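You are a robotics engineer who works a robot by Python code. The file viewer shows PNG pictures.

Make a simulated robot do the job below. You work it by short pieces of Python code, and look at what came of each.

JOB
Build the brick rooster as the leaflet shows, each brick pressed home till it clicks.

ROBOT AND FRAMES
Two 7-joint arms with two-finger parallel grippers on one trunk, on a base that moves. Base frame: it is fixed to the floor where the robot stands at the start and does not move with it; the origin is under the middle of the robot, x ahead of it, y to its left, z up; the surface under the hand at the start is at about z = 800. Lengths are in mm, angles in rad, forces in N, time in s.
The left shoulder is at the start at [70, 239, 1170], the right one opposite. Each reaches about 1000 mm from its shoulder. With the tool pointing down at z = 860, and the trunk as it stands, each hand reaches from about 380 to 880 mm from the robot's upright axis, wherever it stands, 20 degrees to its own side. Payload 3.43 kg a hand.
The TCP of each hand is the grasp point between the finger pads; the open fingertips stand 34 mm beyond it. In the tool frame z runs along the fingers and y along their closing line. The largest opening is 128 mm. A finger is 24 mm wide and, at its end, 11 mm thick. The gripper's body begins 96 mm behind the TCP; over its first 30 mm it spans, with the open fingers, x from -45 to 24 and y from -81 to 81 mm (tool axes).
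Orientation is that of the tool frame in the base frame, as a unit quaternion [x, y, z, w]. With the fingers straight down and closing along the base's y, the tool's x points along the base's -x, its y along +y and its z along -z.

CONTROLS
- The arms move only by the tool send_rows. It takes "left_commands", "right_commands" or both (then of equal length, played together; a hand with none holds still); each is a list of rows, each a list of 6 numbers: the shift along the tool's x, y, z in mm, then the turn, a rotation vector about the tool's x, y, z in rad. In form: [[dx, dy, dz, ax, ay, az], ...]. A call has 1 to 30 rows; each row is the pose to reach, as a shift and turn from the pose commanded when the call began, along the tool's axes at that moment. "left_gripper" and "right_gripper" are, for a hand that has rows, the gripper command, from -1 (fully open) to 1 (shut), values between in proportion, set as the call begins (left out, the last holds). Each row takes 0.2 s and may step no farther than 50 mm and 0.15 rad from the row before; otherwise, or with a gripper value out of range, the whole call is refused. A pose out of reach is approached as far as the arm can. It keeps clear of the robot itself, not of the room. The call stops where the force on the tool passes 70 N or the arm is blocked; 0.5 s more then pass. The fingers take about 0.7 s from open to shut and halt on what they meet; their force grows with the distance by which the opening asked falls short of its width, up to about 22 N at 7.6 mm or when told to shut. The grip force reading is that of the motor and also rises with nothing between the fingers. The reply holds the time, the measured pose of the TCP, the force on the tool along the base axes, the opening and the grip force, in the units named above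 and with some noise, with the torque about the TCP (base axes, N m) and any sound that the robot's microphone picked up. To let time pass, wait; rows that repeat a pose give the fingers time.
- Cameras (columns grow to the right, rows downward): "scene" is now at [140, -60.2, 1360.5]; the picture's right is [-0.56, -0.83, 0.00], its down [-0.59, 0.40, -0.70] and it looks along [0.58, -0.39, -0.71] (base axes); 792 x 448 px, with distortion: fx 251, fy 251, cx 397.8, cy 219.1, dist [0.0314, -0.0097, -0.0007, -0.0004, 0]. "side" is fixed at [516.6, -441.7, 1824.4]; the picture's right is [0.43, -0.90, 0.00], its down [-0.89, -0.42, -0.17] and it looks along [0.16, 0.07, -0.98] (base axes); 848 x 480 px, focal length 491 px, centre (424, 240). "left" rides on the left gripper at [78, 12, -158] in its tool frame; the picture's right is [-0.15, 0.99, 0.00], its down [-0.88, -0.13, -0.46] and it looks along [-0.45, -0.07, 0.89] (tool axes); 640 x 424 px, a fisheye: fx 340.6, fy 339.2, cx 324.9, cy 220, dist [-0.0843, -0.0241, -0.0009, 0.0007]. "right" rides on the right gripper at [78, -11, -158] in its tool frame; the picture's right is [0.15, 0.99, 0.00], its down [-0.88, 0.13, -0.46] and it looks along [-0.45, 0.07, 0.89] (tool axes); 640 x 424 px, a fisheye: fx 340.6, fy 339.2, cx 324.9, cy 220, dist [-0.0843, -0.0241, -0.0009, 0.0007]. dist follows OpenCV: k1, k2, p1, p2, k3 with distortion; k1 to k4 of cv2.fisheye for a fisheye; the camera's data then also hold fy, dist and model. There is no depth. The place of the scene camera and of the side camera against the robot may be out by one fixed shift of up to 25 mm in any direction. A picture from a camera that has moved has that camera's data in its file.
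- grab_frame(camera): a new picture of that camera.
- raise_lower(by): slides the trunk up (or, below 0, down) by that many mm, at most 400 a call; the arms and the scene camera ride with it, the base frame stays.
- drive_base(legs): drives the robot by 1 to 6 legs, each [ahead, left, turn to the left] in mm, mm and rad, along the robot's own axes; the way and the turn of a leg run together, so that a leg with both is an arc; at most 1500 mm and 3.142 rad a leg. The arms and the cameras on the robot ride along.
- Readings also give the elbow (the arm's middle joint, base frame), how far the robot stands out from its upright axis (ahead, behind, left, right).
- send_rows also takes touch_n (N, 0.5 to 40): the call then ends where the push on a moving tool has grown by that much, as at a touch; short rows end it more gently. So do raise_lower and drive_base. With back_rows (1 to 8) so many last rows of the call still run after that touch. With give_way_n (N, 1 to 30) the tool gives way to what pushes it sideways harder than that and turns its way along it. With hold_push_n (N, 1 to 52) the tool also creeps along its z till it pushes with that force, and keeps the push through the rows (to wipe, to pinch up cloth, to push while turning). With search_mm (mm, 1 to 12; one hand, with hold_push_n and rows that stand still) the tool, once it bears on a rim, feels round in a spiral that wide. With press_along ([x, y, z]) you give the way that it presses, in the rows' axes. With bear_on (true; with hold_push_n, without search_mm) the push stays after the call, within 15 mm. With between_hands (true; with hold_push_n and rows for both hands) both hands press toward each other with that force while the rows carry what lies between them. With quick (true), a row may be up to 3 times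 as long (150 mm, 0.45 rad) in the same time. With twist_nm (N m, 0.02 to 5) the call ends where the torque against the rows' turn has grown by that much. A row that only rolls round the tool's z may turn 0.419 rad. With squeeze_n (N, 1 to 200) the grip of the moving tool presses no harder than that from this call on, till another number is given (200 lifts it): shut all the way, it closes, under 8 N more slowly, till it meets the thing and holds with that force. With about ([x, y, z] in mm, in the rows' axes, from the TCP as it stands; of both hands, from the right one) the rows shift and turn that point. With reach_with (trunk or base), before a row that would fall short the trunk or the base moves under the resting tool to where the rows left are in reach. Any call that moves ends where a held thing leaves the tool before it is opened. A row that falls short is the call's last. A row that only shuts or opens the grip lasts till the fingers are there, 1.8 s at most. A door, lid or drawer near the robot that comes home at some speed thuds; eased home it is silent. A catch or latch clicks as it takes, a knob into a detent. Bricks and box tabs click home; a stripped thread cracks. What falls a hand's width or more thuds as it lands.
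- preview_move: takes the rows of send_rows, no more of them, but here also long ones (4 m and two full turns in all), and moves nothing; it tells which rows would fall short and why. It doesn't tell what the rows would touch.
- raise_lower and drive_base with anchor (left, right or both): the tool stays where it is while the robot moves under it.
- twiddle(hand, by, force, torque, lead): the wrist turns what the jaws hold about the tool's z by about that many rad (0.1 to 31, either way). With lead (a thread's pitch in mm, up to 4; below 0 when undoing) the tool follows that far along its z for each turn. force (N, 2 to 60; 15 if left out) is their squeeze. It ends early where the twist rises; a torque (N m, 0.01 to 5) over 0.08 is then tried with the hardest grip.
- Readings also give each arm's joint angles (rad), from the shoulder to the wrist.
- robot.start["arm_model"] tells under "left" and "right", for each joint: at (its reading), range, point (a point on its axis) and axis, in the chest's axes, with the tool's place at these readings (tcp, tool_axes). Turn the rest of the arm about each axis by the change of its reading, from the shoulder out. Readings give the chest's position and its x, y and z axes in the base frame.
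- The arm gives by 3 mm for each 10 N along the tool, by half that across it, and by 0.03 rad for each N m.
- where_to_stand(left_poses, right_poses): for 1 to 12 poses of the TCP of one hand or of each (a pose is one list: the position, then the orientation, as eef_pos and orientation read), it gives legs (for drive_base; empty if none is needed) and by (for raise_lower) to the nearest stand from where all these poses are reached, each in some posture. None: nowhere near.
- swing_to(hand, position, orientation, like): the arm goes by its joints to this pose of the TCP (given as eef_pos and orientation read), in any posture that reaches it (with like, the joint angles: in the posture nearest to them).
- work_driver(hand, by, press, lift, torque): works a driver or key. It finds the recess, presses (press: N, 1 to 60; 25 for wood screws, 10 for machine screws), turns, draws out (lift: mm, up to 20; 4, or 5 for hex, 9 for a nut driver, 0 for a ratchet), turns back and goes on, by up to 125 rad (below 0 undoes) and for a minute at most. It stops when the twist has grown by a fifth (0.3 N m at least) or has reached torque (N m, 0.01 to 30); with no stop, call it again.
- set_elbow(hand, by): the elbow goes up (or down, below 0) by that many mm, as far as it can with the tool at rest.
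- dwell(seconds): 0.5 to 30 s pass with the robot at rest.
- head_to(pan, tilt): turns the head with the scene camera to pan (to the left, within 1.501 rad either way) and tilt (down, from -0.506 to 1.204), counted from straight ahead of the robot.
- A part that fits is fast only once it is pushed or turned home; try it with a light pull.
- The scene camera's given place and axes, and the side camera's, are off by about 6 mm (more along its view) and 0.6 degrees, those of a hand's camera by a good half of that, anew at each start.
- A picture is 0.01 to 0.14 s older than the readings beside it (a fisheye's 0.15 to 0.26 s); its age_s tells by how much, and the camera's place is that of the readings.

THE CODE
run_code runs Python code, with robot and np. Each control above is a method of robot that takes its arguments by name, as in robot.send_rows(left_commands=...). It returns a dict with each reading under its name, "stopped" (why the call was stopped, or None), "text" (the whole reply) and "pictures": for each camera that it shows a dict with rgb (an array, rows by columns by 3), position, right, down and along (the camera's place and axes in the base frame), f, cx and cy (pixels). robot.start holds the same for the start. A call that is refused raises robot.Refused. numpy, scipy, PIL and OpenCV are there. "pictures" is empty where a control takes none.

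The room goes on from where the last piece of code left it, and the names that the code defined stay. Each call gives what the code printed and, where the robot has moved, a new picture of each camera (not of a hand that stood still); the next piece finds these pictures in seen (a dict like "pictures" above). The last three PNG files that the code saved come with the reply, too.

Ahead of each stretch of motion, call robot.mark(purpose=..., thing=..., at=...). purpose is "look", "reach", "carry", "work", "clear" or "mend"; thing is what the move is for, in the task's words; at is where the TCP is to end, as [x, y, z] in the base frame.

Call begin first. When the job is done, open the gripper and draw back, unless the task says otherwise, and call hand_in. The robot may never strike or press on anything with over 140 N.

Request:
begin()

```text
The code runs in /workdir/runs/start0.
clock: 0.0
left_eef_pos: [521.7, -31.9, 1150.3]
left_orientation: [0.0, 1.0, 0.001, 0.0]
left_ft_force: [0.3, -0.2, 0.1]
left_wrist_torque: [0.03, 0.03, 0.01]
left_grip_width: 128.1
left_gripper_force: 0.1
left_joint angles: [1.777, 0.175, -1.232, 1.669, -1.321, 1.915, -1.569]
left_elbow: [485.8, 285.9, 1265.8]
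right_eef_pos: [382.0, -467.5, 1057.1]
right_orientation: [-0.001, 1.0, 0.001, 0.0]
right_ft_force: [-0.1, 0.0, -0.4]
right_wrist_torque: [-0.04, 0.01, 0.05]
right_grip_width: 128.1
right_gripper_force: 0.1
right_joint angles: [0.079, 1.92, 0.059, 2.238, -1.211, 1.464, -2.499]
right_elbow: [93.3, -638.2, 1319.8]
trunk travel left (down, up): [-650.0, 290.0]
robot x, y, heading: [-2.4, 0.4, 0.001]
stands out: [585.0, 299.0, 351.0, 730.0]
chest position: [4.1, -0.4, 1169.1]
chest axes: [[1.0, 0.0, -0.0032], [0.0, 1.0, 0.0019], [0.0032, -0.0019, 1.0]]
head pan, tilt: [-0.592, 0.785]
at 0 s; pictures: scene, right, left, side
```

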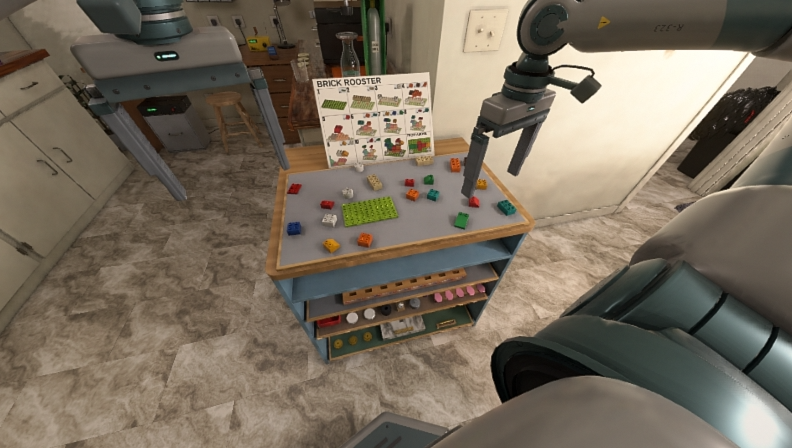

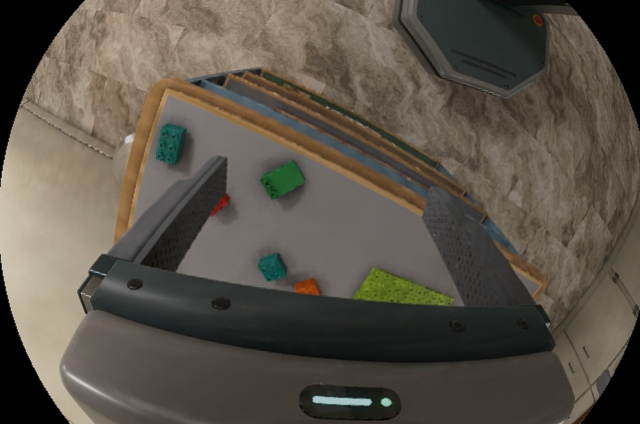

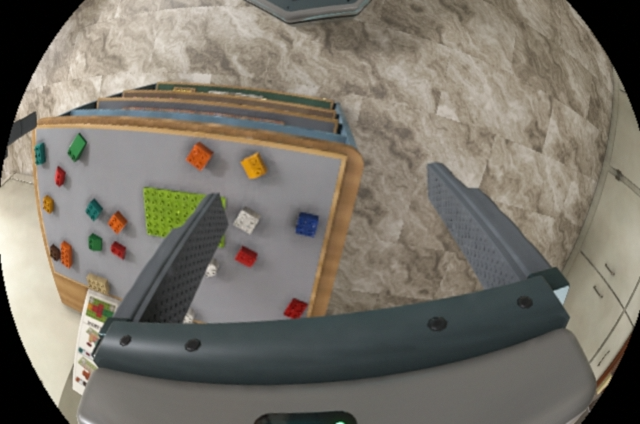

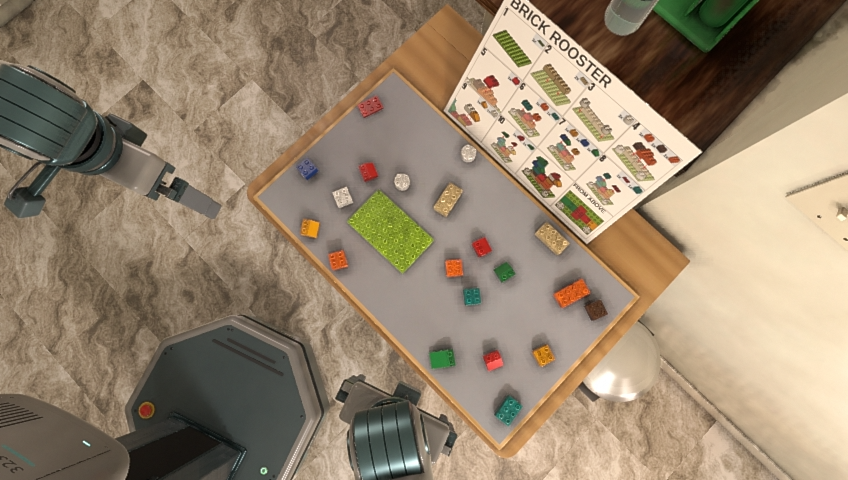

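```python
from PIL import Image
import cv2, os
print(robot.start.keys())
P=robot.start['pictures']
for k,v in P.items():
    print(k,{a:(b if a!='rgb' else b.shape) for a,b in v.items()})
def crop(img,box,s,name):
    im=Image.fromarray(img).crop(box); im=im.resize((int(im.width*s),int(im.height*s)),Image.LANCZOS); im.save(name); return im
crop(P['scene']['rgb'],(300,60,450,180),8,'a.png')
crop(P['side']['rgb'],(430,0,710,250),5,'b.png')
crop(P['side']['rgb'],(240,50,660,460),3,'c.png')
print(robot.start['arm_model'])
print([m for m in dir(robot) if not m.startswith('_')])
```

```text
dict_keys(['stopped', 'text', 'clock', 'left_eef_pos', 'left_orientation', 'left_ft_force', 'left_wrist_torque', 'left_grip_width', 'left_gripper_force', 'left_joint angles', 'left_elbow', 'right_eef_pos', 'right_orientation', 'right_ft_force', 'right_wrist_torque', 'right_grip_width', 'right_gripper_force', 'right_joint angles', 'right_elbow', 'trunk travel left (down, up)', 'robot x, y, heading', 'stands out', 'chest position', 'chest axes', 'head pan, tilt', 'pictures', 'arm_model'])
scene {'position': array([ 140. ,  -60.2, 1360.5]), 'right': array([-5.583e-01, -8.296e-01,  2.000e-04]), 'down': array([-0.5888,  0.3961, -0.7046]), 'along': array([ 0.5844, -0.3935, -0.7096]), 'f': 251.0, 'cx': 397.8, 'cy': 219.1, 'fy': 251.0, 'dist': array([ 0.0314, -0.0097, -0.0007, -0.0004,  0.    ]), 'model': 'radial', 'age_s': 0.102, 'rgb': (448, 792, 3)}
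right {'position': array([ 304. , -477.4, 1215.9]), 'right': array([-0.1472,  0.9891,  0.0015]), 'down': array([0.8813, 0.1305, 0.4541]), 'along': array([ 0.4489,  0.0682, -0.891 ]), 'f': 340.6, 'cx': 324.9, 'cy': 220.0, 'fy': 339.2, 'dist': array([-0.0843, -0.0241, -0.0009,  0.0007]), 'model': 'fisheye', 'age_s': 0.171, 'rgb': (424, 640, 3)}
left {'position': array([ 444.2,  -21.4, 1309.3]), 'right': array([0.1468, 0.9892, 0.001 ]), 'down': array([ 0.8811, -0.1312,  0.4543]), 'along': array([ 0.4495, -0.0658, -0.8908]), 'f': 340.6, 'cx': 324.9, 'cy': 220.0, 'fy': 339.2, 'dist': array([-0.0843, -0.0241, -0.0009,  0.0007]), 'model': 'fisheye', 'age_s': 0.207, 'rgb': (424, 640, 3)}
side {'position': array([ 516.6, -441.7, 1824.4]), 'right': array([ 0.4263, -0.9046,  0.    ]), 'down': array([-0.8906, -0.4198, -0.1748]), 'along': array([ 0.1582,  0.0745, -0.9846]), 'f': 491.3, 'cx': 424.0, 'cy': 240.0, 'age_s': 0.115, 'rgb': (480, 848, 3)}
{'left': {'at': [1.77675, 0.17453, -1.23168, 1.66853, -1.32104, 1.91463, -1.56992], 'range': [[-1.15192, 2.96706], [-0.40143, 2.56563], [-2.56563, 2.56563], [0.03491, 2.51327], [-2.86234, 2.86234], [-2.00713, 2.00713], [-3.00197, 3.00197]], 'point': [[66.2, 165.5, 0.3], [66.2, 241.7, 0.1], [190.0, 264.1, 26.4], [481.9, 286.0, 99.4], [513.1, 187.3, 143.7], [512.4, -28.0, 221.4], [512.7, -28.1, 166.4]], 'axis': [[0.0, -1.0, 0.0019], [-0.2077, 0.0019, 0.9782], [-0.9633, -0.1741, -0.2042], [0.2524, -0.3293, -0.9099], [0.0033, 0.9406, -0.3395], [1.0, -0.0013, 0.0063], [-0.0063, 0.0026, 1.0]], 'slides': [False, False, False, False, False, False, False], 'tcp': [513.8, -28.6, -14.6], 'tool_axes': [[-1.0, 0.0004, -0.0063], [0.0004, 1.0, -0.0026], [0.0063, -0.0026, -1.0]]}, 'right': {'at': [0.07802, 1.92021, 0.06021, 2.23716, -1.21091, 1.46363, -2.49861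], 'range': [[-1.15192, 2.96706], [-0.40143, 2.56563], [-2.56563, 2.56563], [0.03491, 2.51327], [-2.86234, 2.86234], [-2.00713, 2.00713], [-3.00197, 3.00197]], 'point': [[66.2, -161.0, 0.9], [66.2, -237.2, 1.0], [62.6, -357.9, 45.1], [86.6, -638.7, 152.5], [191.6, -598.1, 152.8], [373.7, -461.5, 129.0], [374.0, -461.6, 74.0]], 'axis': [[0.0, -1.0, 0.0019], [-0.9967, -0.0001, -0.0812], [-0.0278, -0.9389, 0.3431], [-0.1361, 0.3436, 0.9292], [0.7956, 0.5968, -0.1041], [-0.6005, 0.7996, -0.0047], [0.005, -0.0021, -1.0]], 'slides': [False, False, False, False, False, False, False], 'tcp': [374.9, -462.0, -107.0], 'tool_axes': [[-1.0, -0.0011, -0.005], [-0.0011, 1.0, -0.0021], [0.005, -0.0021, -1.0]]}}
['Refused', 'start']
at 0 s; pictures: a.png, b.png, c.png
```

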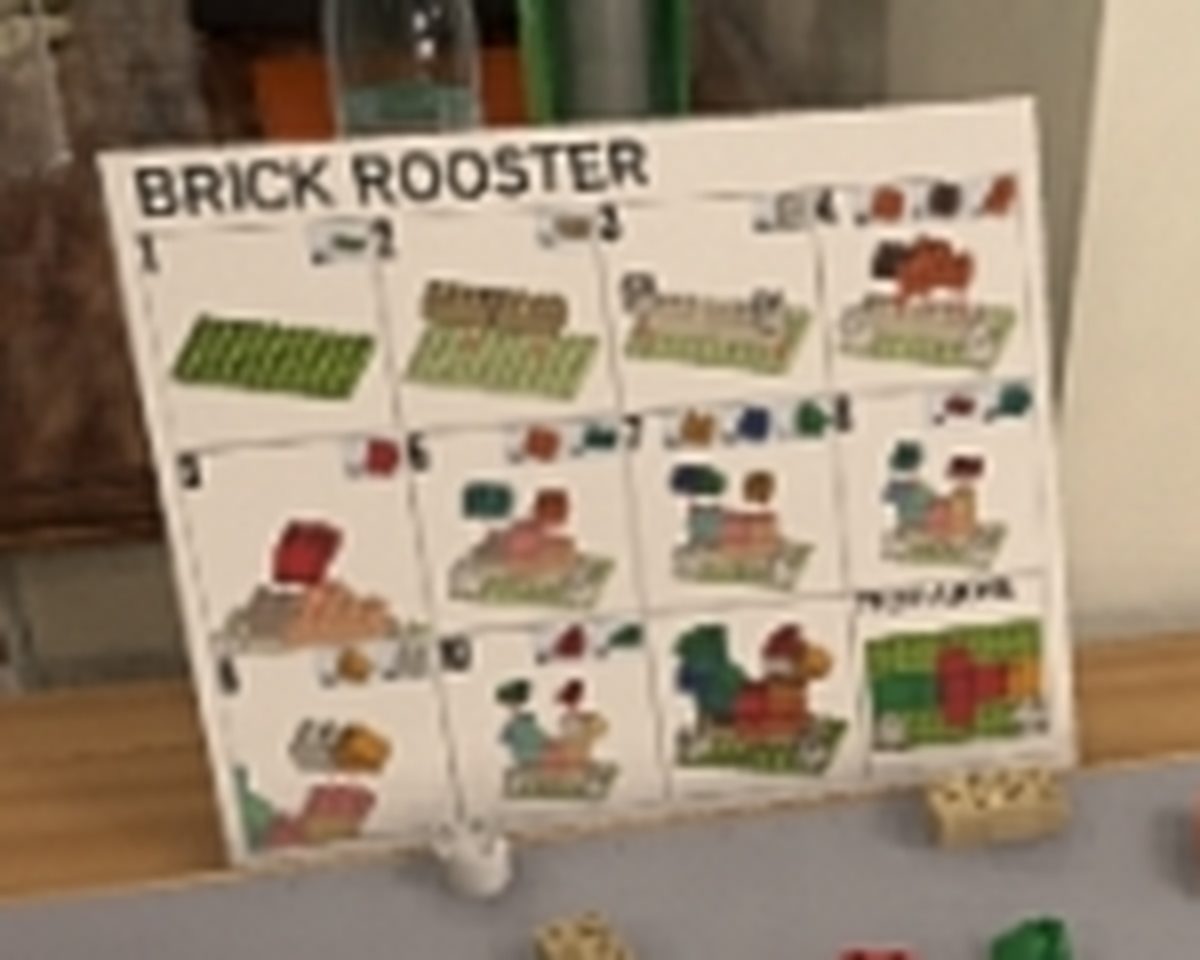

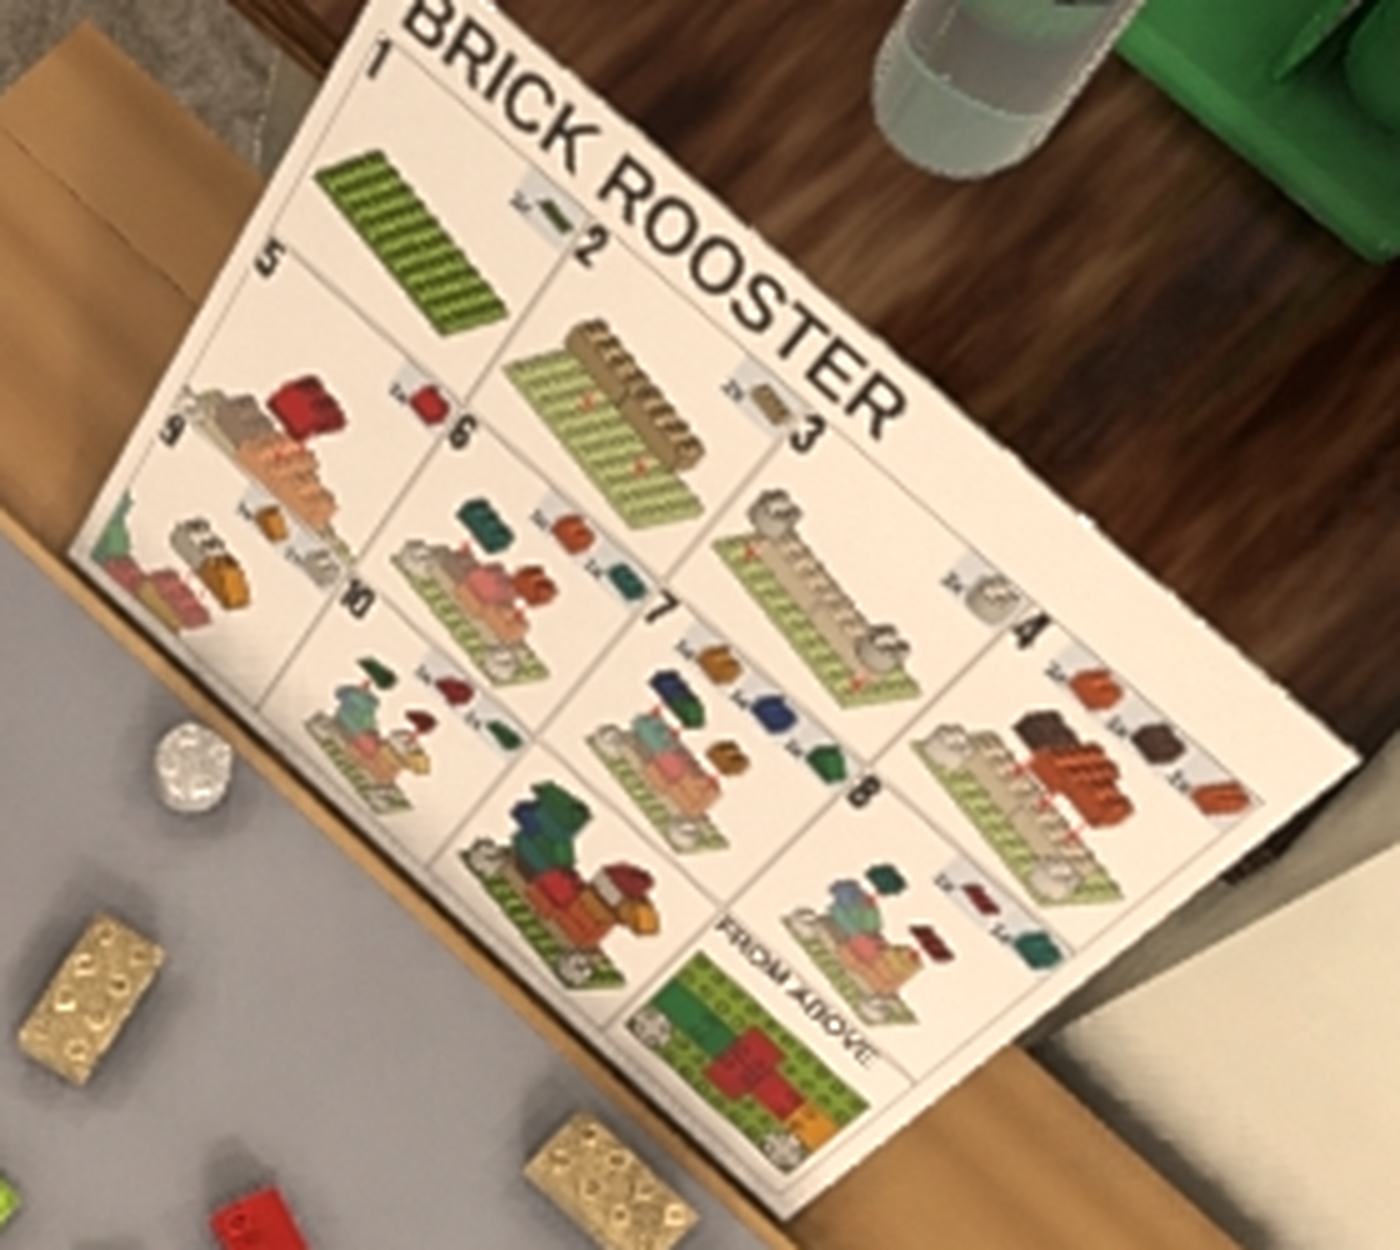

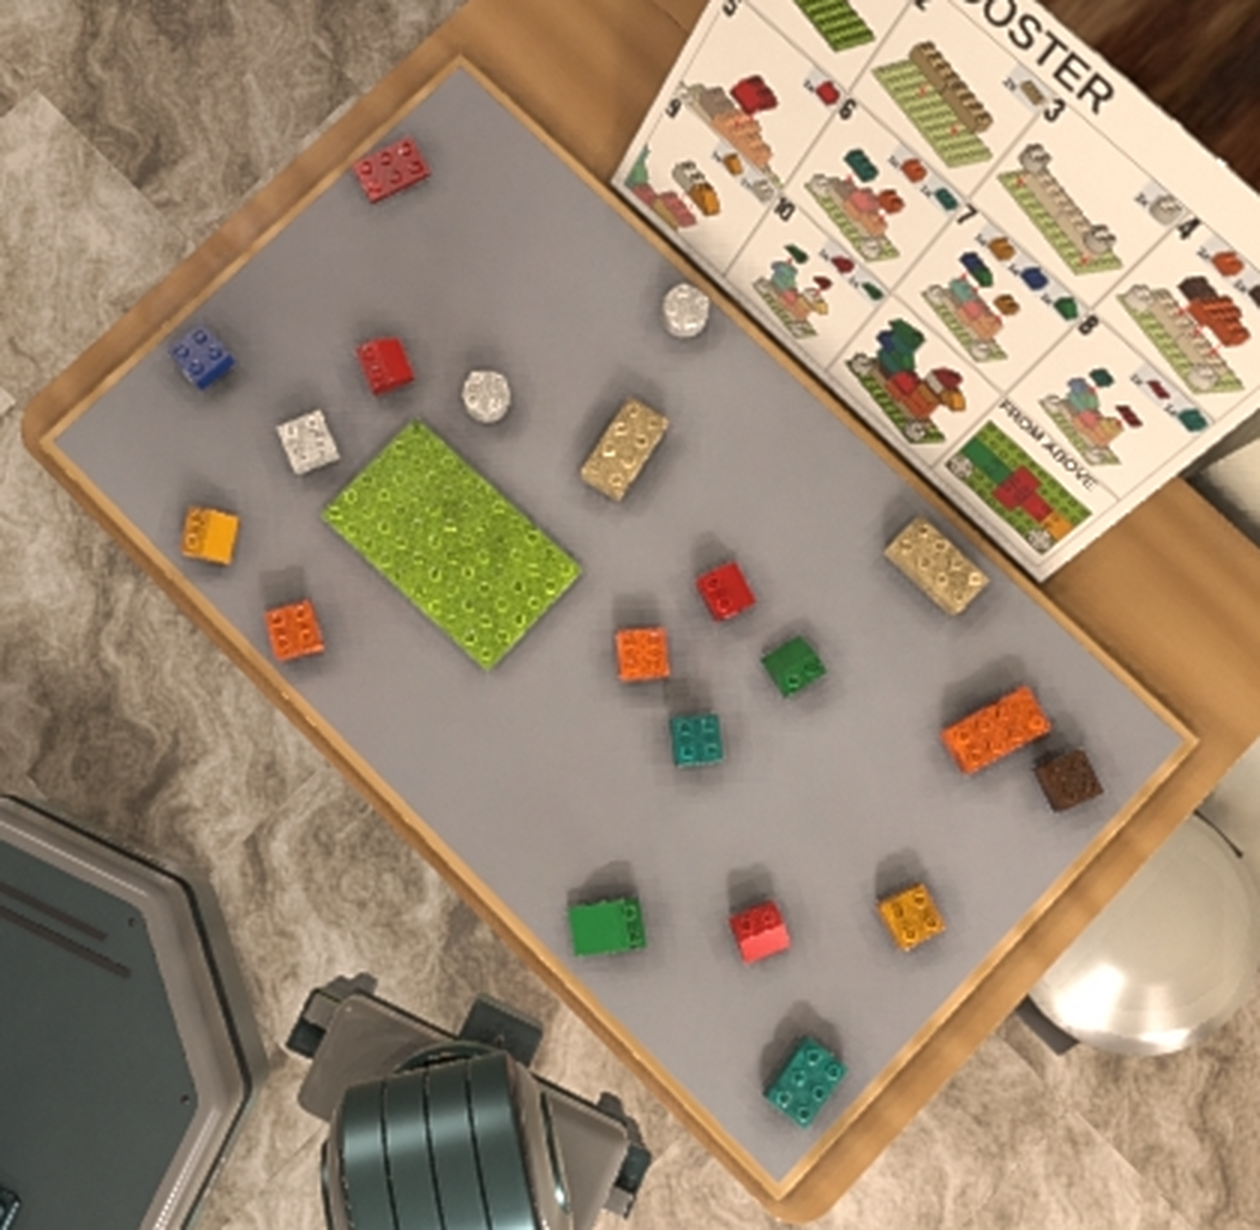

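```python
from scipy.spatial.transform import Rotation as Rot
from scipy.optimize import least_squares
np.set_printoptions(precision=3,suppress=True,linewidth=160)
def Rcam(c):
    R=np.array([c['right'],c['down'],c['along']],float)
    u,_,vt=np.linalg.svd(R); return u@vt
def proj(c,X):
    X=np.asarray(X,float); sh=X.shape[:-1]; X=X.reshape(-1,3)
    p=(X-c['position'])@Rcam(c).T
    f=c['f']; fy=c.get('fy',f); m=c.get('model')
    if m=='fisheye':
        r=np.hypot(p[:,0],p[:,1]); th=np.arctan2(r,p[:,2]); k=c['dist']
        td=th*(1+k[0]*th**2+k[1]*th**4+k[2]*th**6+k[3]*th**8)
        s=td/np.maximum(r,1e-9); x=p[:,0]*s;y=p[:,1]*s
    else:
        x=p[:,0]/p[:,2];y=p[:,1]/p[:,2]
        if m=='radial':
            k1,k2,p1,p2,k3=c['dist']; r2=x*x+y*y; d=1+k1*r2+k2*r2*r2+k3*r2**3
            x,y=x*d+2*p1*x*y+p2*(r2+2*x*x), y*d+p1*(r2+2*y*y)+2*p2*x*y
    return np.stack([f*x+c['cx'],fy*y+c['cy']],-1).reshape(sh+(2,))
def ray(c,uv):
    uv=np.asarray(uv,float).reshape(-1,2)
    f=c['f']; fy=c.get('fy',f); m=c.get('model')
    x=(uv[:,0]-c['cx'])/f; y=(uv[:,1]-c['cy'])/fy
    if m=='fisheye':
        td=np.hypot(x,y); th=td.copy(); k=c['dist']
        for _ in range(30):
            g=th*(1+k[0]*th**2+k[1]*th**4+k[2]*th**6+k[3]*th**8)-td
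            dg=1+3*k[0]*th**2+5*k[1]*th**4+7*k[2]*th**6+9*k[3]*th**8
            th=th-g/dg
        s=np.sin(th)/np.maximum(td,1e-9); d=np.stack([x*s,y*s,np.cos(th)],-1)
    else:
        if m=='radial':
            K=np.array([[f,0,c['cx']],[0,fy,c['cy']],[0,0,1]])
            q=cv2.undistortPoints(uv.reshape(-1,1,2),K,np.array(c['dist'])).reshape(-1,2); x,y=q[:,0],q[:,1]
        d=np.stack([x,y,np.ones_like(x)],-1); d/=np.linalg.norm(d,axis=1)[:,None]
    return d@Rcam(c)
def onz(c,uv,z):
    d=ray(c,uv); t=(z-c['position'][2])/d[:,2]; return (c['position']+d*t[:,None]).squeeze()
def tri(obs):
    A=np.zeros((3,3));b=np.zeros(3)
    for c,uv in obs:
        d=ray(c,uv)[0]; M=np.eye(3)-np.outer(d,d); A+=M;b+=M@c['position']
    X=np.linalg.solve(A,b); return X,[proj(c,X)-np.array(uv) for c,uv in obs]
def warp(c,O,U,V,w,h,interp=cv2.INTER_CUBIC):
    j,i=np.meshgrid(np.arange(w),np.arange(h))
    X=np.asarray(O)+j[...,None]*np.asarray(U)+i[...,None]*np.asarray(V)
    uv=proj(c,X).astype(np.float32)
    return cv2.remap(c['rgb'],uv[...,0],uv[...,1],interp)
sc,sd=P['scene'],P['side']
def a2(x,y): return (300+x/8-0.5,60+y/8-0.5)
def b2(x,y): return (430+x/5-0.5,y/5-0.5)
def c2(x,y): return (240+x/3-0.5,50+y/3-0.5)
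print('TR',tri([(sc,a2(1033,97)),(sd,b2(1360,762))]))
print('BR',tri([(sc,a2(1078,765)),(sd,b2(786,1218))]))
print('BL',tri([(sc,a2(233,866)),(sd,b2(68,553))]))
print('title B',tri([(sc,a2(138,175)),(sd,b2(425,-5))]))
for n,p in dict(pl1=(418,420),pl2=(582,570),pl3=(489,671),pl4=(322,515),m1=(460,68),m2=(55,440),m3=(778,1183),m4=(1183,741)).items():
    print(n,onz(sd,c2(*p),803))
crop(P['scene']['rgb'],(260,130,540,290),5,'a.png')
crop(P['left']['rgb'],(20,90,380,340),4,'b.png')
crop(P['right']['rgb'],(120,60,480,320),4,'c.png')
```

```text
TR (array([ 945.651, -729.002, 1081.796]), [array([-2.286, -0.374]), array([2.247, 4.895])])
BR (array([ 809.675, -678.989,  821.513]), [array([-1.983, -0.278]), array([1.48 , 3.631])])
BL (array([ 947.805, -287.231,  830.61 ]), [array([-1.487, -0.348]), array([1.364, 2.158])])
title B (array([1071.53 , -351.455, 1080.642]), [array([-1.491, -0.57 ]), array([1.561, 2.571])])
pl1 [ 739.043 -229.506  803.   ]
pl2 [ 690.197 -382.097  803.   ]
pl3 [ 597.972 -353.792  803.   ]
pl4 [ 647.517 -198.673  803.   ]
m1 [ 997.404 -137.681  803.   ]
m2 [615.083  -1.205 803.   ]
m3 [ 375.136 -671.103  803.   ]
m4 [ 758.378 -807.794  803.   ]
at 0 s; pictures: a.png, b.png, c.png
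```

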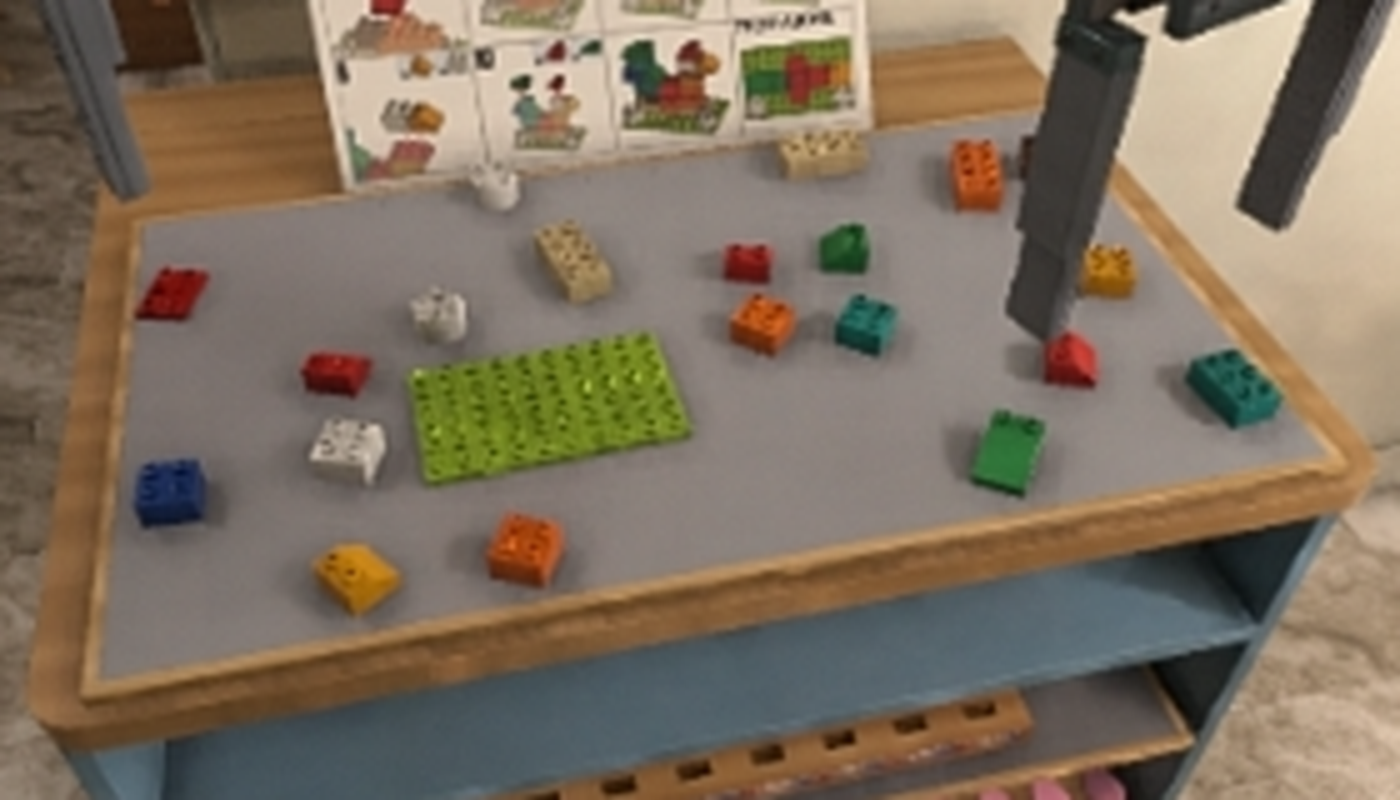

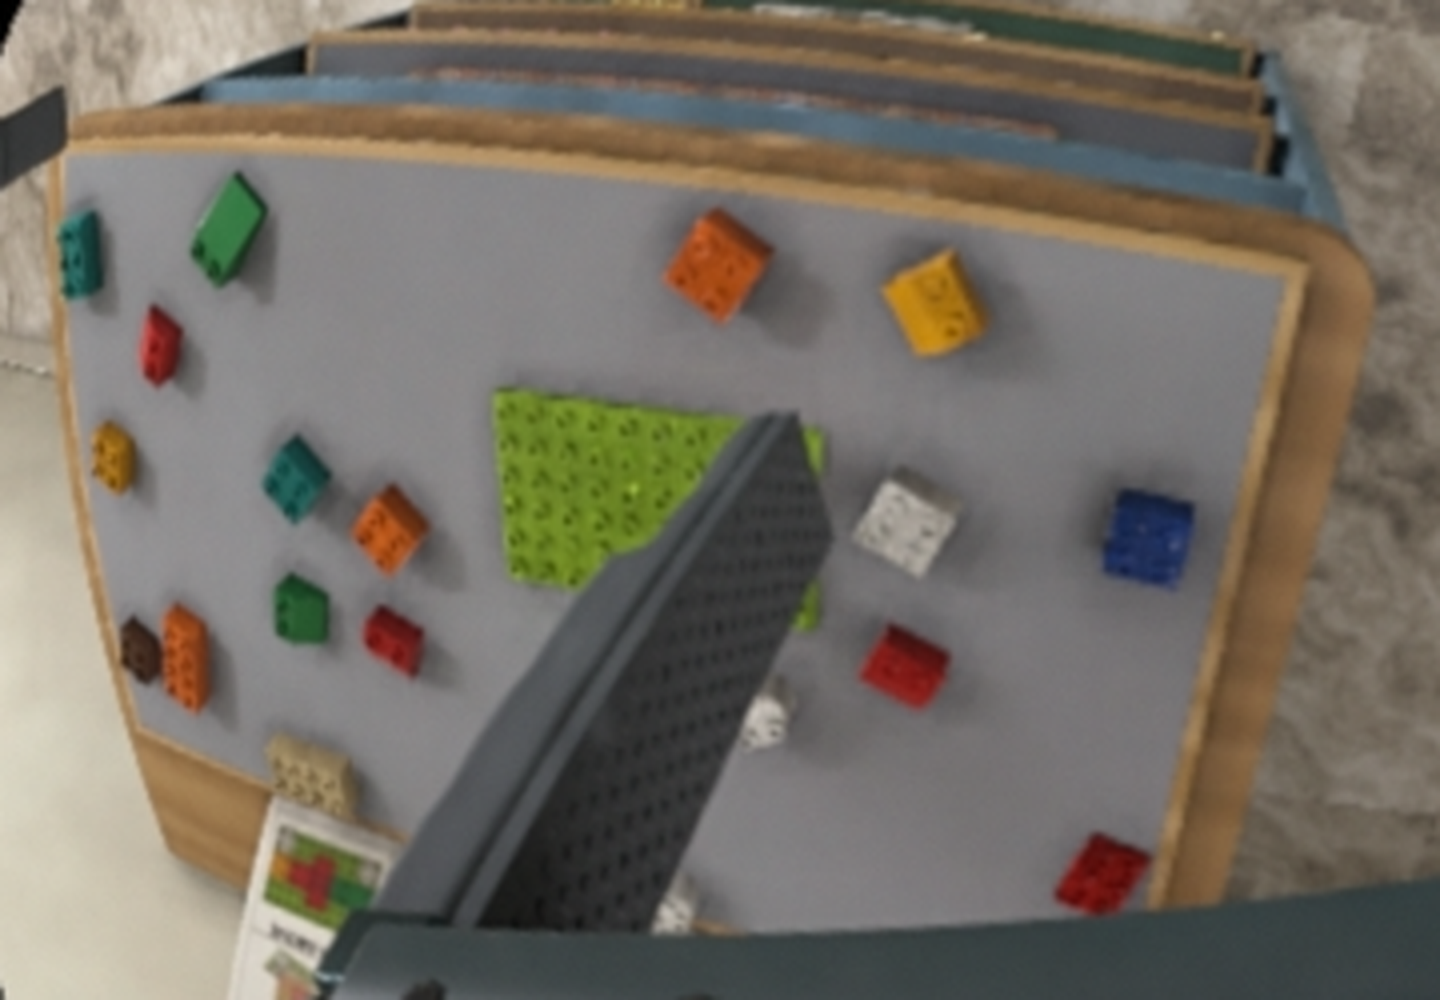

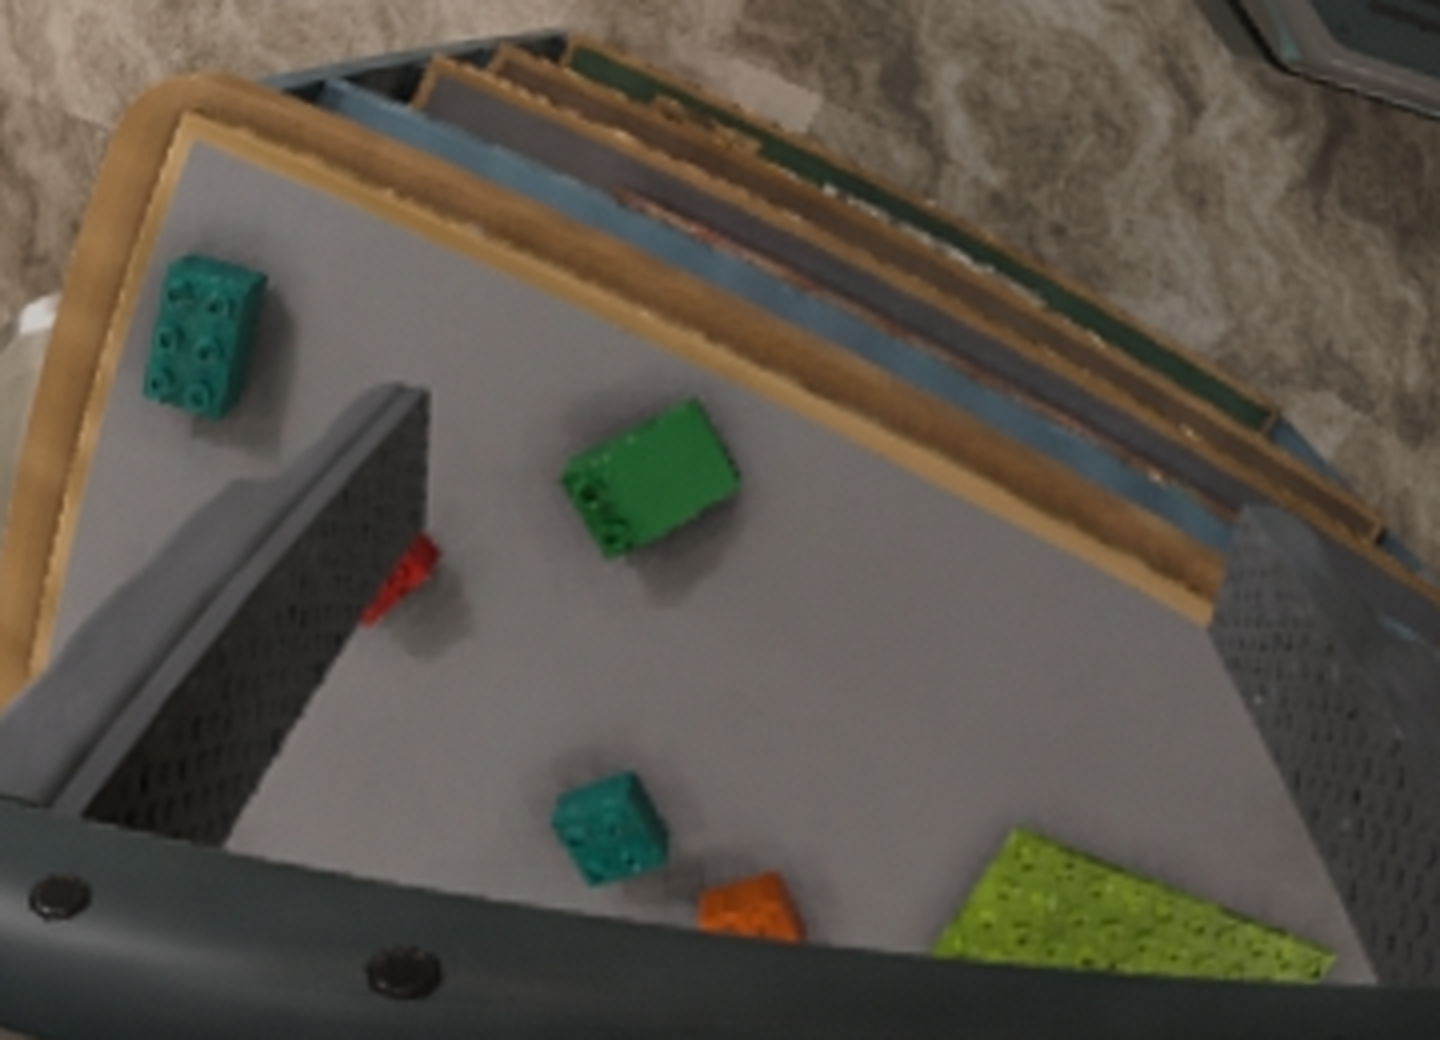

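```python
def grab(cam,n=1):
    acc=None
    for i in range(n):
        r=robot.grab_frame(camera=cam); c=dict(r['pictures'][cam])
        acc=c['rgb'].astype(np.float32) if acc is None else acc+c['rgb']
    c['rgbf']=acc/n; c['rgb']=np.clip(acc/n+0.5,0,255).astype(np.uint8); return c
sd0=grab('side',8); sc0=grab('scene',6); l0=grab('left',4); r0=grab('right',4)
print(robot.grab_frame(camera='side')['text'])
# leaflet homography from side: TL from line intersection
def inter(p1,p2,p3,p4):
    l1=np.cross([*p1,1],[*p2,1]);l2=np.cross([*p3,1],[*p4,1]);x=np.cross(l1,l2);return x[:2]/x[2]
TL=inter(b2(68,553),b2(372,0),b2(1360,762),b2(492,0))
src=np.float32([TL,b2(1360,762),b2(786,1218),b2(68,553)])
S=4
H=cv2.getPerspectiveTransform(src,np.float32([[0,0],[420*S,0],[420*S,297*S],[0,297*S]]))
im=cv2.warpPerspective(sd0['rgb'],H,(420*S,297*S),flags=cv2.INTER_LANCZOS4)
Image.fromarray(im).save('a.png')
```

```text
taken
at 0 s; pictures: a.png
```

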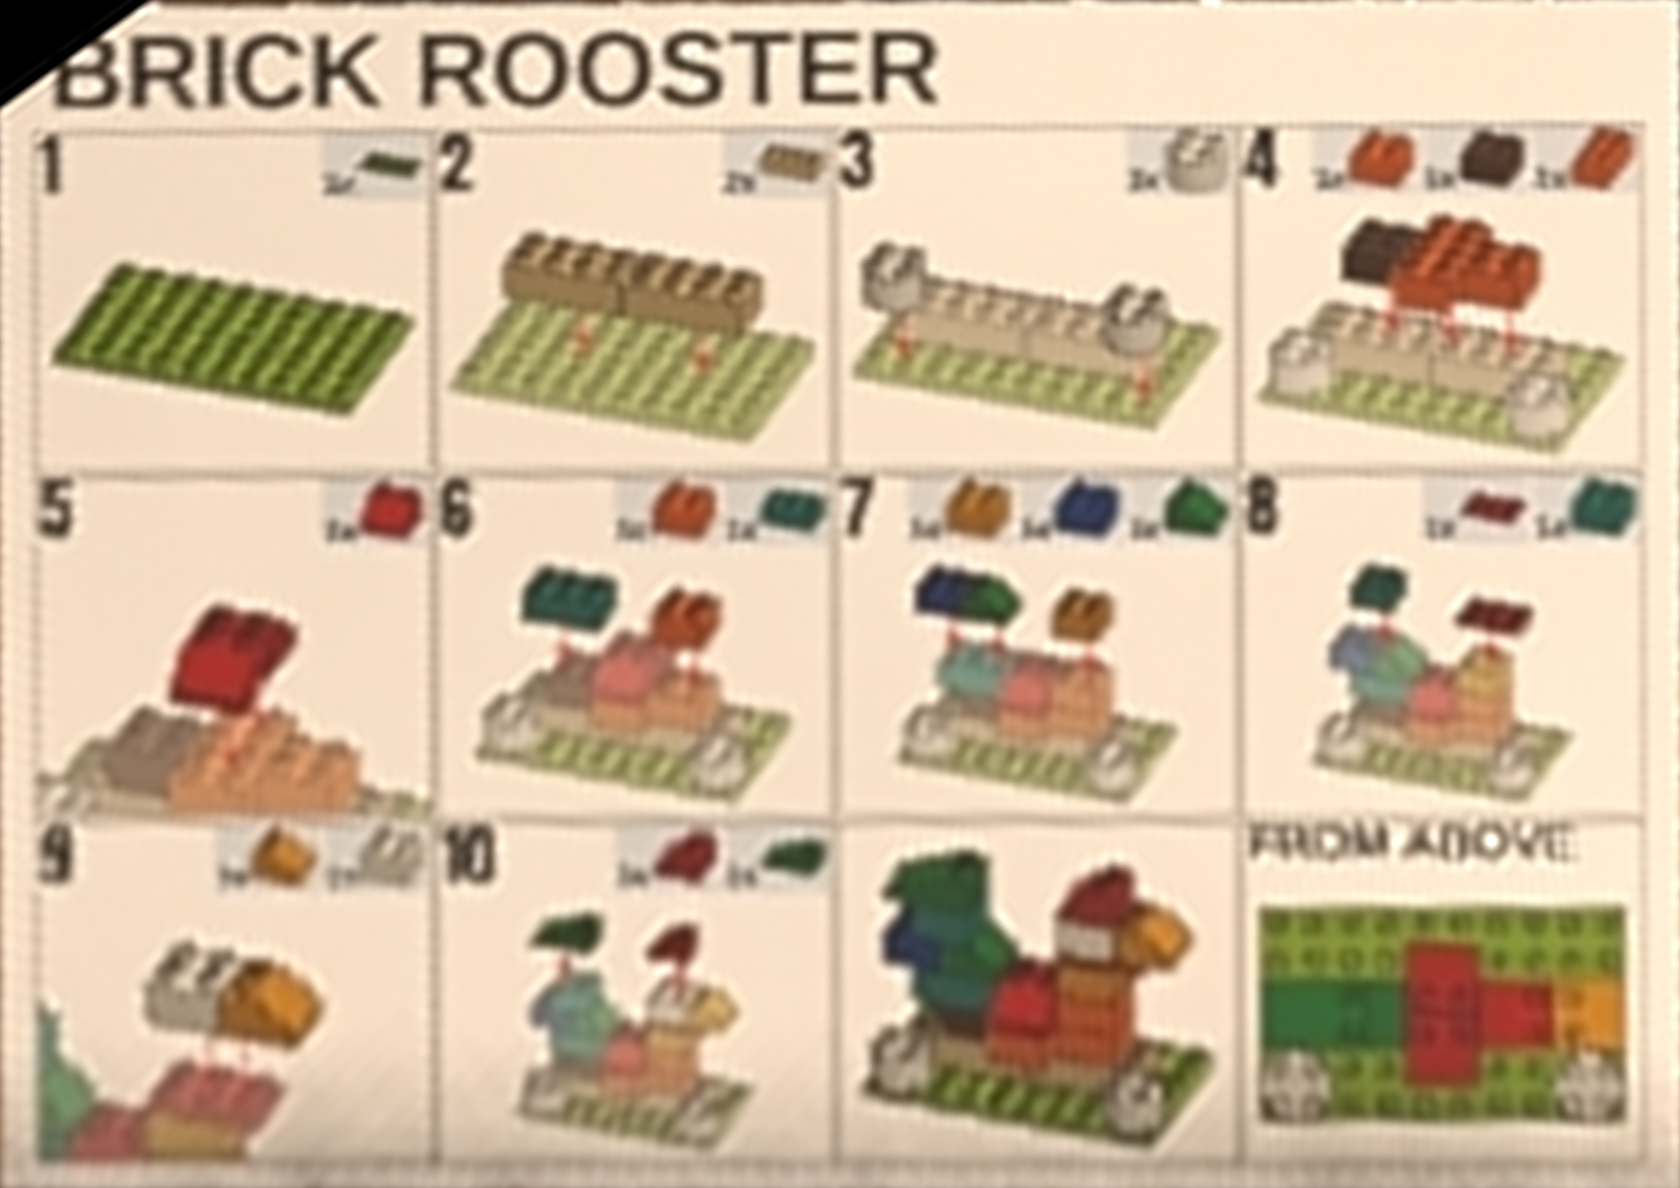

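```python
leaf=im.copy()
COL=dict(lime=(130,170,40),tan=(190,160,110),white=(235,230,220),orange=(215,85,30),brown=(70,45,35),red=(190,30,35),teal=(20,110,100),yellow=(225,150,25),blue=(35,50,130),green=(25,120,50))
# name,colour,kind,x0,y0,nx,ny,z0(layers),slope dir,step
PH=1/3
MODEL=[('tanL','tan','b',1,2,4,2,0,None,2),('tanR','tan','b',5,2,4,2,0,None,2),
('rndL','white','r',0,0,2,2,0,None,3),('rndR','white','r',8,0,2,2,0,None,3),
('or24','orange','b',4,1,2,4,1,None,4),('brown','brown','b',2,2,2,2,1,None,4),('or1','orange','b',6,2,2,2,1,None,4),
('wingF','red','s',4,1,2,2,2,(0,-1),5),('wingB','red','s',4,3,2,2,2,(0,1),5),
('teal23','teal','b',1,2,3,2,2,None,6),('or2','orange','b',6,2,2,2,2,None,6),
('blue','blue','b',0,2,2,2,3,None,7),('gs22','green','s',2,2,2,2,3,(1,0),7),('yel','yellow','b',6,2,2,2,3,None,7),
('teal22','teal','b',1,2,2,2,4,None,8),('rplate','red','p',6,2,3,2,4,None,8),
('white','white','b',6,2,2,2,4+PH,None,9),('beak','yellow','s',8,2,2,2,4+PH,(1,0),9),
('gs23','green','s',0,2,3,2,5,(-1,0),10),('comb','red','s',6,2,2,2,5+PH,(-1,0),10)]
BH=19.2; SH=4.0; SR=4.7; LIP=3.5
def prism(poly,z0,z1):
    n=len(poly); F=[np.array([[*p,z1] for p in poly]),np.array([[*p,z0] for p in poly[::-1]])]
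    for i in range(n):
        a,b=poly[i],poly[(i+1)%n]; F.append(np.array([[*a,z0],[*b,z0],[*b,z1],[*a,z1]]))
    return F
def circ(x,y,r,n=16): return [(x+r*np.cos(2*np.pi*i/n),y+r*np.sin(2*np.pi*i/n)) for i in range(n)]
def brick_faces(kind,L,W,h=None,studs=True):
    # local: length L studs along x (slope falls toward +x), origin at bottom centre
    a,b=L*8-0.1,W*8-0.1; h=h or (BH*PH if kind=='p' else BH)
    if kind=='r': F=prism(circ(0,0,a,32),0,h)
    elif kind=='s':
        pr=[(-a,0),(a,0),(a,LIP),(-a+16,h),(-a,h)]
        F=[np.array([[x,-b,z] for x,z in pr]),np.array([[x,b,z] for x,z in pr[::-1]])]
        for i in range(5):
            p,q=pr[i],pr[(i+1)%5]; F.append(np.array([[p[0],-b,p[1]],[p[0],b,p[1]],[q[0],b,q[1]],[q[0],-b,q[1]]]))
    else: F=prism([(-a,-b),(a,-b),(a,b),(-a,b)],0,h)
    if studs:
        for i in range(1 if kind=='s' else L):
            for j in range(W): F+=prism(circ((i-(L-1)/2)*16,(j-(W-1)/2)*16,SR,12),h,h+SH)
    return F
def Rz(a): return np.array([[np.cos(a),-np.sin(a),0],[np.sin(a),np.cos(a),0],[0,0,1]])
def mpose(m):
    n,c,k,x,y,nx,ny,z,s,st=m
    if s: yaw=np.arctan2(s[1],s[0]); L,W=(nx,ny) if s[0] else (ny,nx)
    else: yaw=0 if nx>=ny else np.pi/2; L,W=max(nx,ny),min(nx,ny)
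    return np.array([(x+nx/2-5)*16,(y+ny/2-3)*16,z*BH]),yaw,L,W
def render(faces,pf,w,h,view):
    img=np.full((h,w,3),(255,230,205),np.uint8); zb=np.full((h,w),1e9)
    for F,col in faces:
        n=np.cross(F[1]-F[0],F[2]-F[1]); n/=np.linalg.norm(n)+1e-12
        if n@view>=0: continue
        q=pf(F); d=F@view
        co=np.linalg.lstsq(np.c_[q,np.ones(len(q))],d,rcond=None)[0]
        m=np.zeros((h,w),np.uint8); qi=np.round(q).astype(np.int32); cv2.fillPoly(m,[qi],1)
        if len(F)!=4 or np.ptp(F[:,:2],axis=0).max()>5: cv2.polylines(m,[qi],True,2)
        yy,xx=np.nonzero(m); dd=np.clip(co[0]*xx+co[1]*yy+co[2],d.min(),d.max()); ok=dd<zb[yy,xx]+0.2
        yy,xx=yy[ok],xx[ok]; zb[yy,xx]=dd[ok]
        img[yy,xx]=np.array(col)*(0.8+0.2*n[2])*np.where(m[yy,xx]==2,0.4,1)[:,None]
    return img
def model_faces(step,lift):
    Fs=[(f-[0,0,4],COL['lime']) for f in brick_faces('p',10,6,4)]
    for m in MODEL:
        if m[-1]>step: continue
        p,yaw,L,W=mpose(m); p=p+[0,0,lift if m[-1]==step else 0]
        Fs+=[(f@Rz(yaw).T+p,COL[m[1]]) for f in brick_faces(m[2],L,W)]
    return Fs
az,el=np.radians(20),np.radians(30)
ex=np.array([np.cos(az),np.sin(az),0]); vw=np.array([-np.sin(az)*np.cos(el),np.cos(az)*np.cos(el),-np.sin(el)]); ey=np.cross(vw,ex)
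def panel(step,box,fl,fr,lift=42,K=1.4):
    s=(fr[0]-fl[0])/(160*ex[0])*K; o=(np.array(fl)-box[:2])*K; p0=np.array([-80,-48,-2])
    pf=lambda X:np.c_[(X-p0)@ex,(X-p0)@ey]*s+o
    A=cv2.resize(leaf[box[1]:box[3],box[0]:box[2]],None,fx=K,fy=K)
    return np.vstack([A,render(model_faces(step,lift),pf,A.shape[1],A.shape[0],vw)])
Image.fromarray(np.hstack([panel(2,(436,130,836,470),(450,387),(752,440)),panel(4,(1240,130,1640,470),(1257,400),(1558,452)),panel(6,(436,475,836,815),(476,755),(735,800))])).save('a.png')
Image.fromarray(np.hstack([panel(7,(836,475,1236,815),(897,760),(1126,800)),panel(8,(1240,475,1640,815),(1312,765),(1526,800)),panel(11,(836,820,1236,1160),(866,1095),(1153,1145))])).save('b.png')
nv=np.array([0.9417,-0.3365,0]); tv=np.array([0.3365,0.9417,0])
for nm,c,p in [('wall',sc0,(535,230)),('wall',sc0,(620,213)),('cartL',sc0,(329,368)),('cartR',sc0,(470,325)),('wall',sd0,(661,365)),('wall',sd0,(790,478)),('base',sd0,(240,316)),('base',sd0,(300,345)),('base',sd0,(330,405))]:
    X=onz(c,p,0 if nm!='base' else 150); print(nm,X,X@nv,X@tv)
def b3(x,y): return (20+x/4-0.5,90+y/4-0.5)
def c3(x,y): return (120+x/4-0.5,60+y/4-0.5)
print(tri([(l0,b3(497,388)),(r0,c3(1017,827))]))
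print(tri([(l0,b3(826,428)),(r0,c3(1337,958))]))
print(tri([(l0,b3(240,171)),(r0,c3(697,399))]))
```

```text
wall [  610.846 -1579.446    -0.   ] 1106.7174640126286 -1281.8140292883722
wall [  360.466 -2268.37      0.   ] 1102.757067135124 -2014.8273820266916
cartL [612.362  17.169   0.   ] 570.8837627352325 222.2280004064462
cartR [ 380.896 -689.108    0.   ] 590.5745388786634 -520.7616127623497
wall [  759.871 -1272.555     0.   ] 1143.7855287254652 -942.6686911935462
wall [  592.205 -1811.291    -0.   ] 1167.1788528278953 -1506.415398453486
base [286.078 134.857 150.   ] 224.02043970036348 223.2605554944671
base [287.576 -92.553 150.   ] 301.9544769883825 9.611930377215629
base [ 159.482 -270.616  150.   ] 241.24608994170543 -201.17346851079543
(array([ 577.432, -365.49 ,  811.053]), [array([ 0.475, -2.238]), array([-1.243,  2.478])])
(array([ 625.876, -211.239,  812.224]), [array([ 0.284, -1.317]), array([-0.599,  1.172])])
(array([ 432.369, -498.232,  812.509]), [array([ 0.299, -1.645]), array([-1.188,  2.342])])
at 0 s; pictures: a.png, b.png
```

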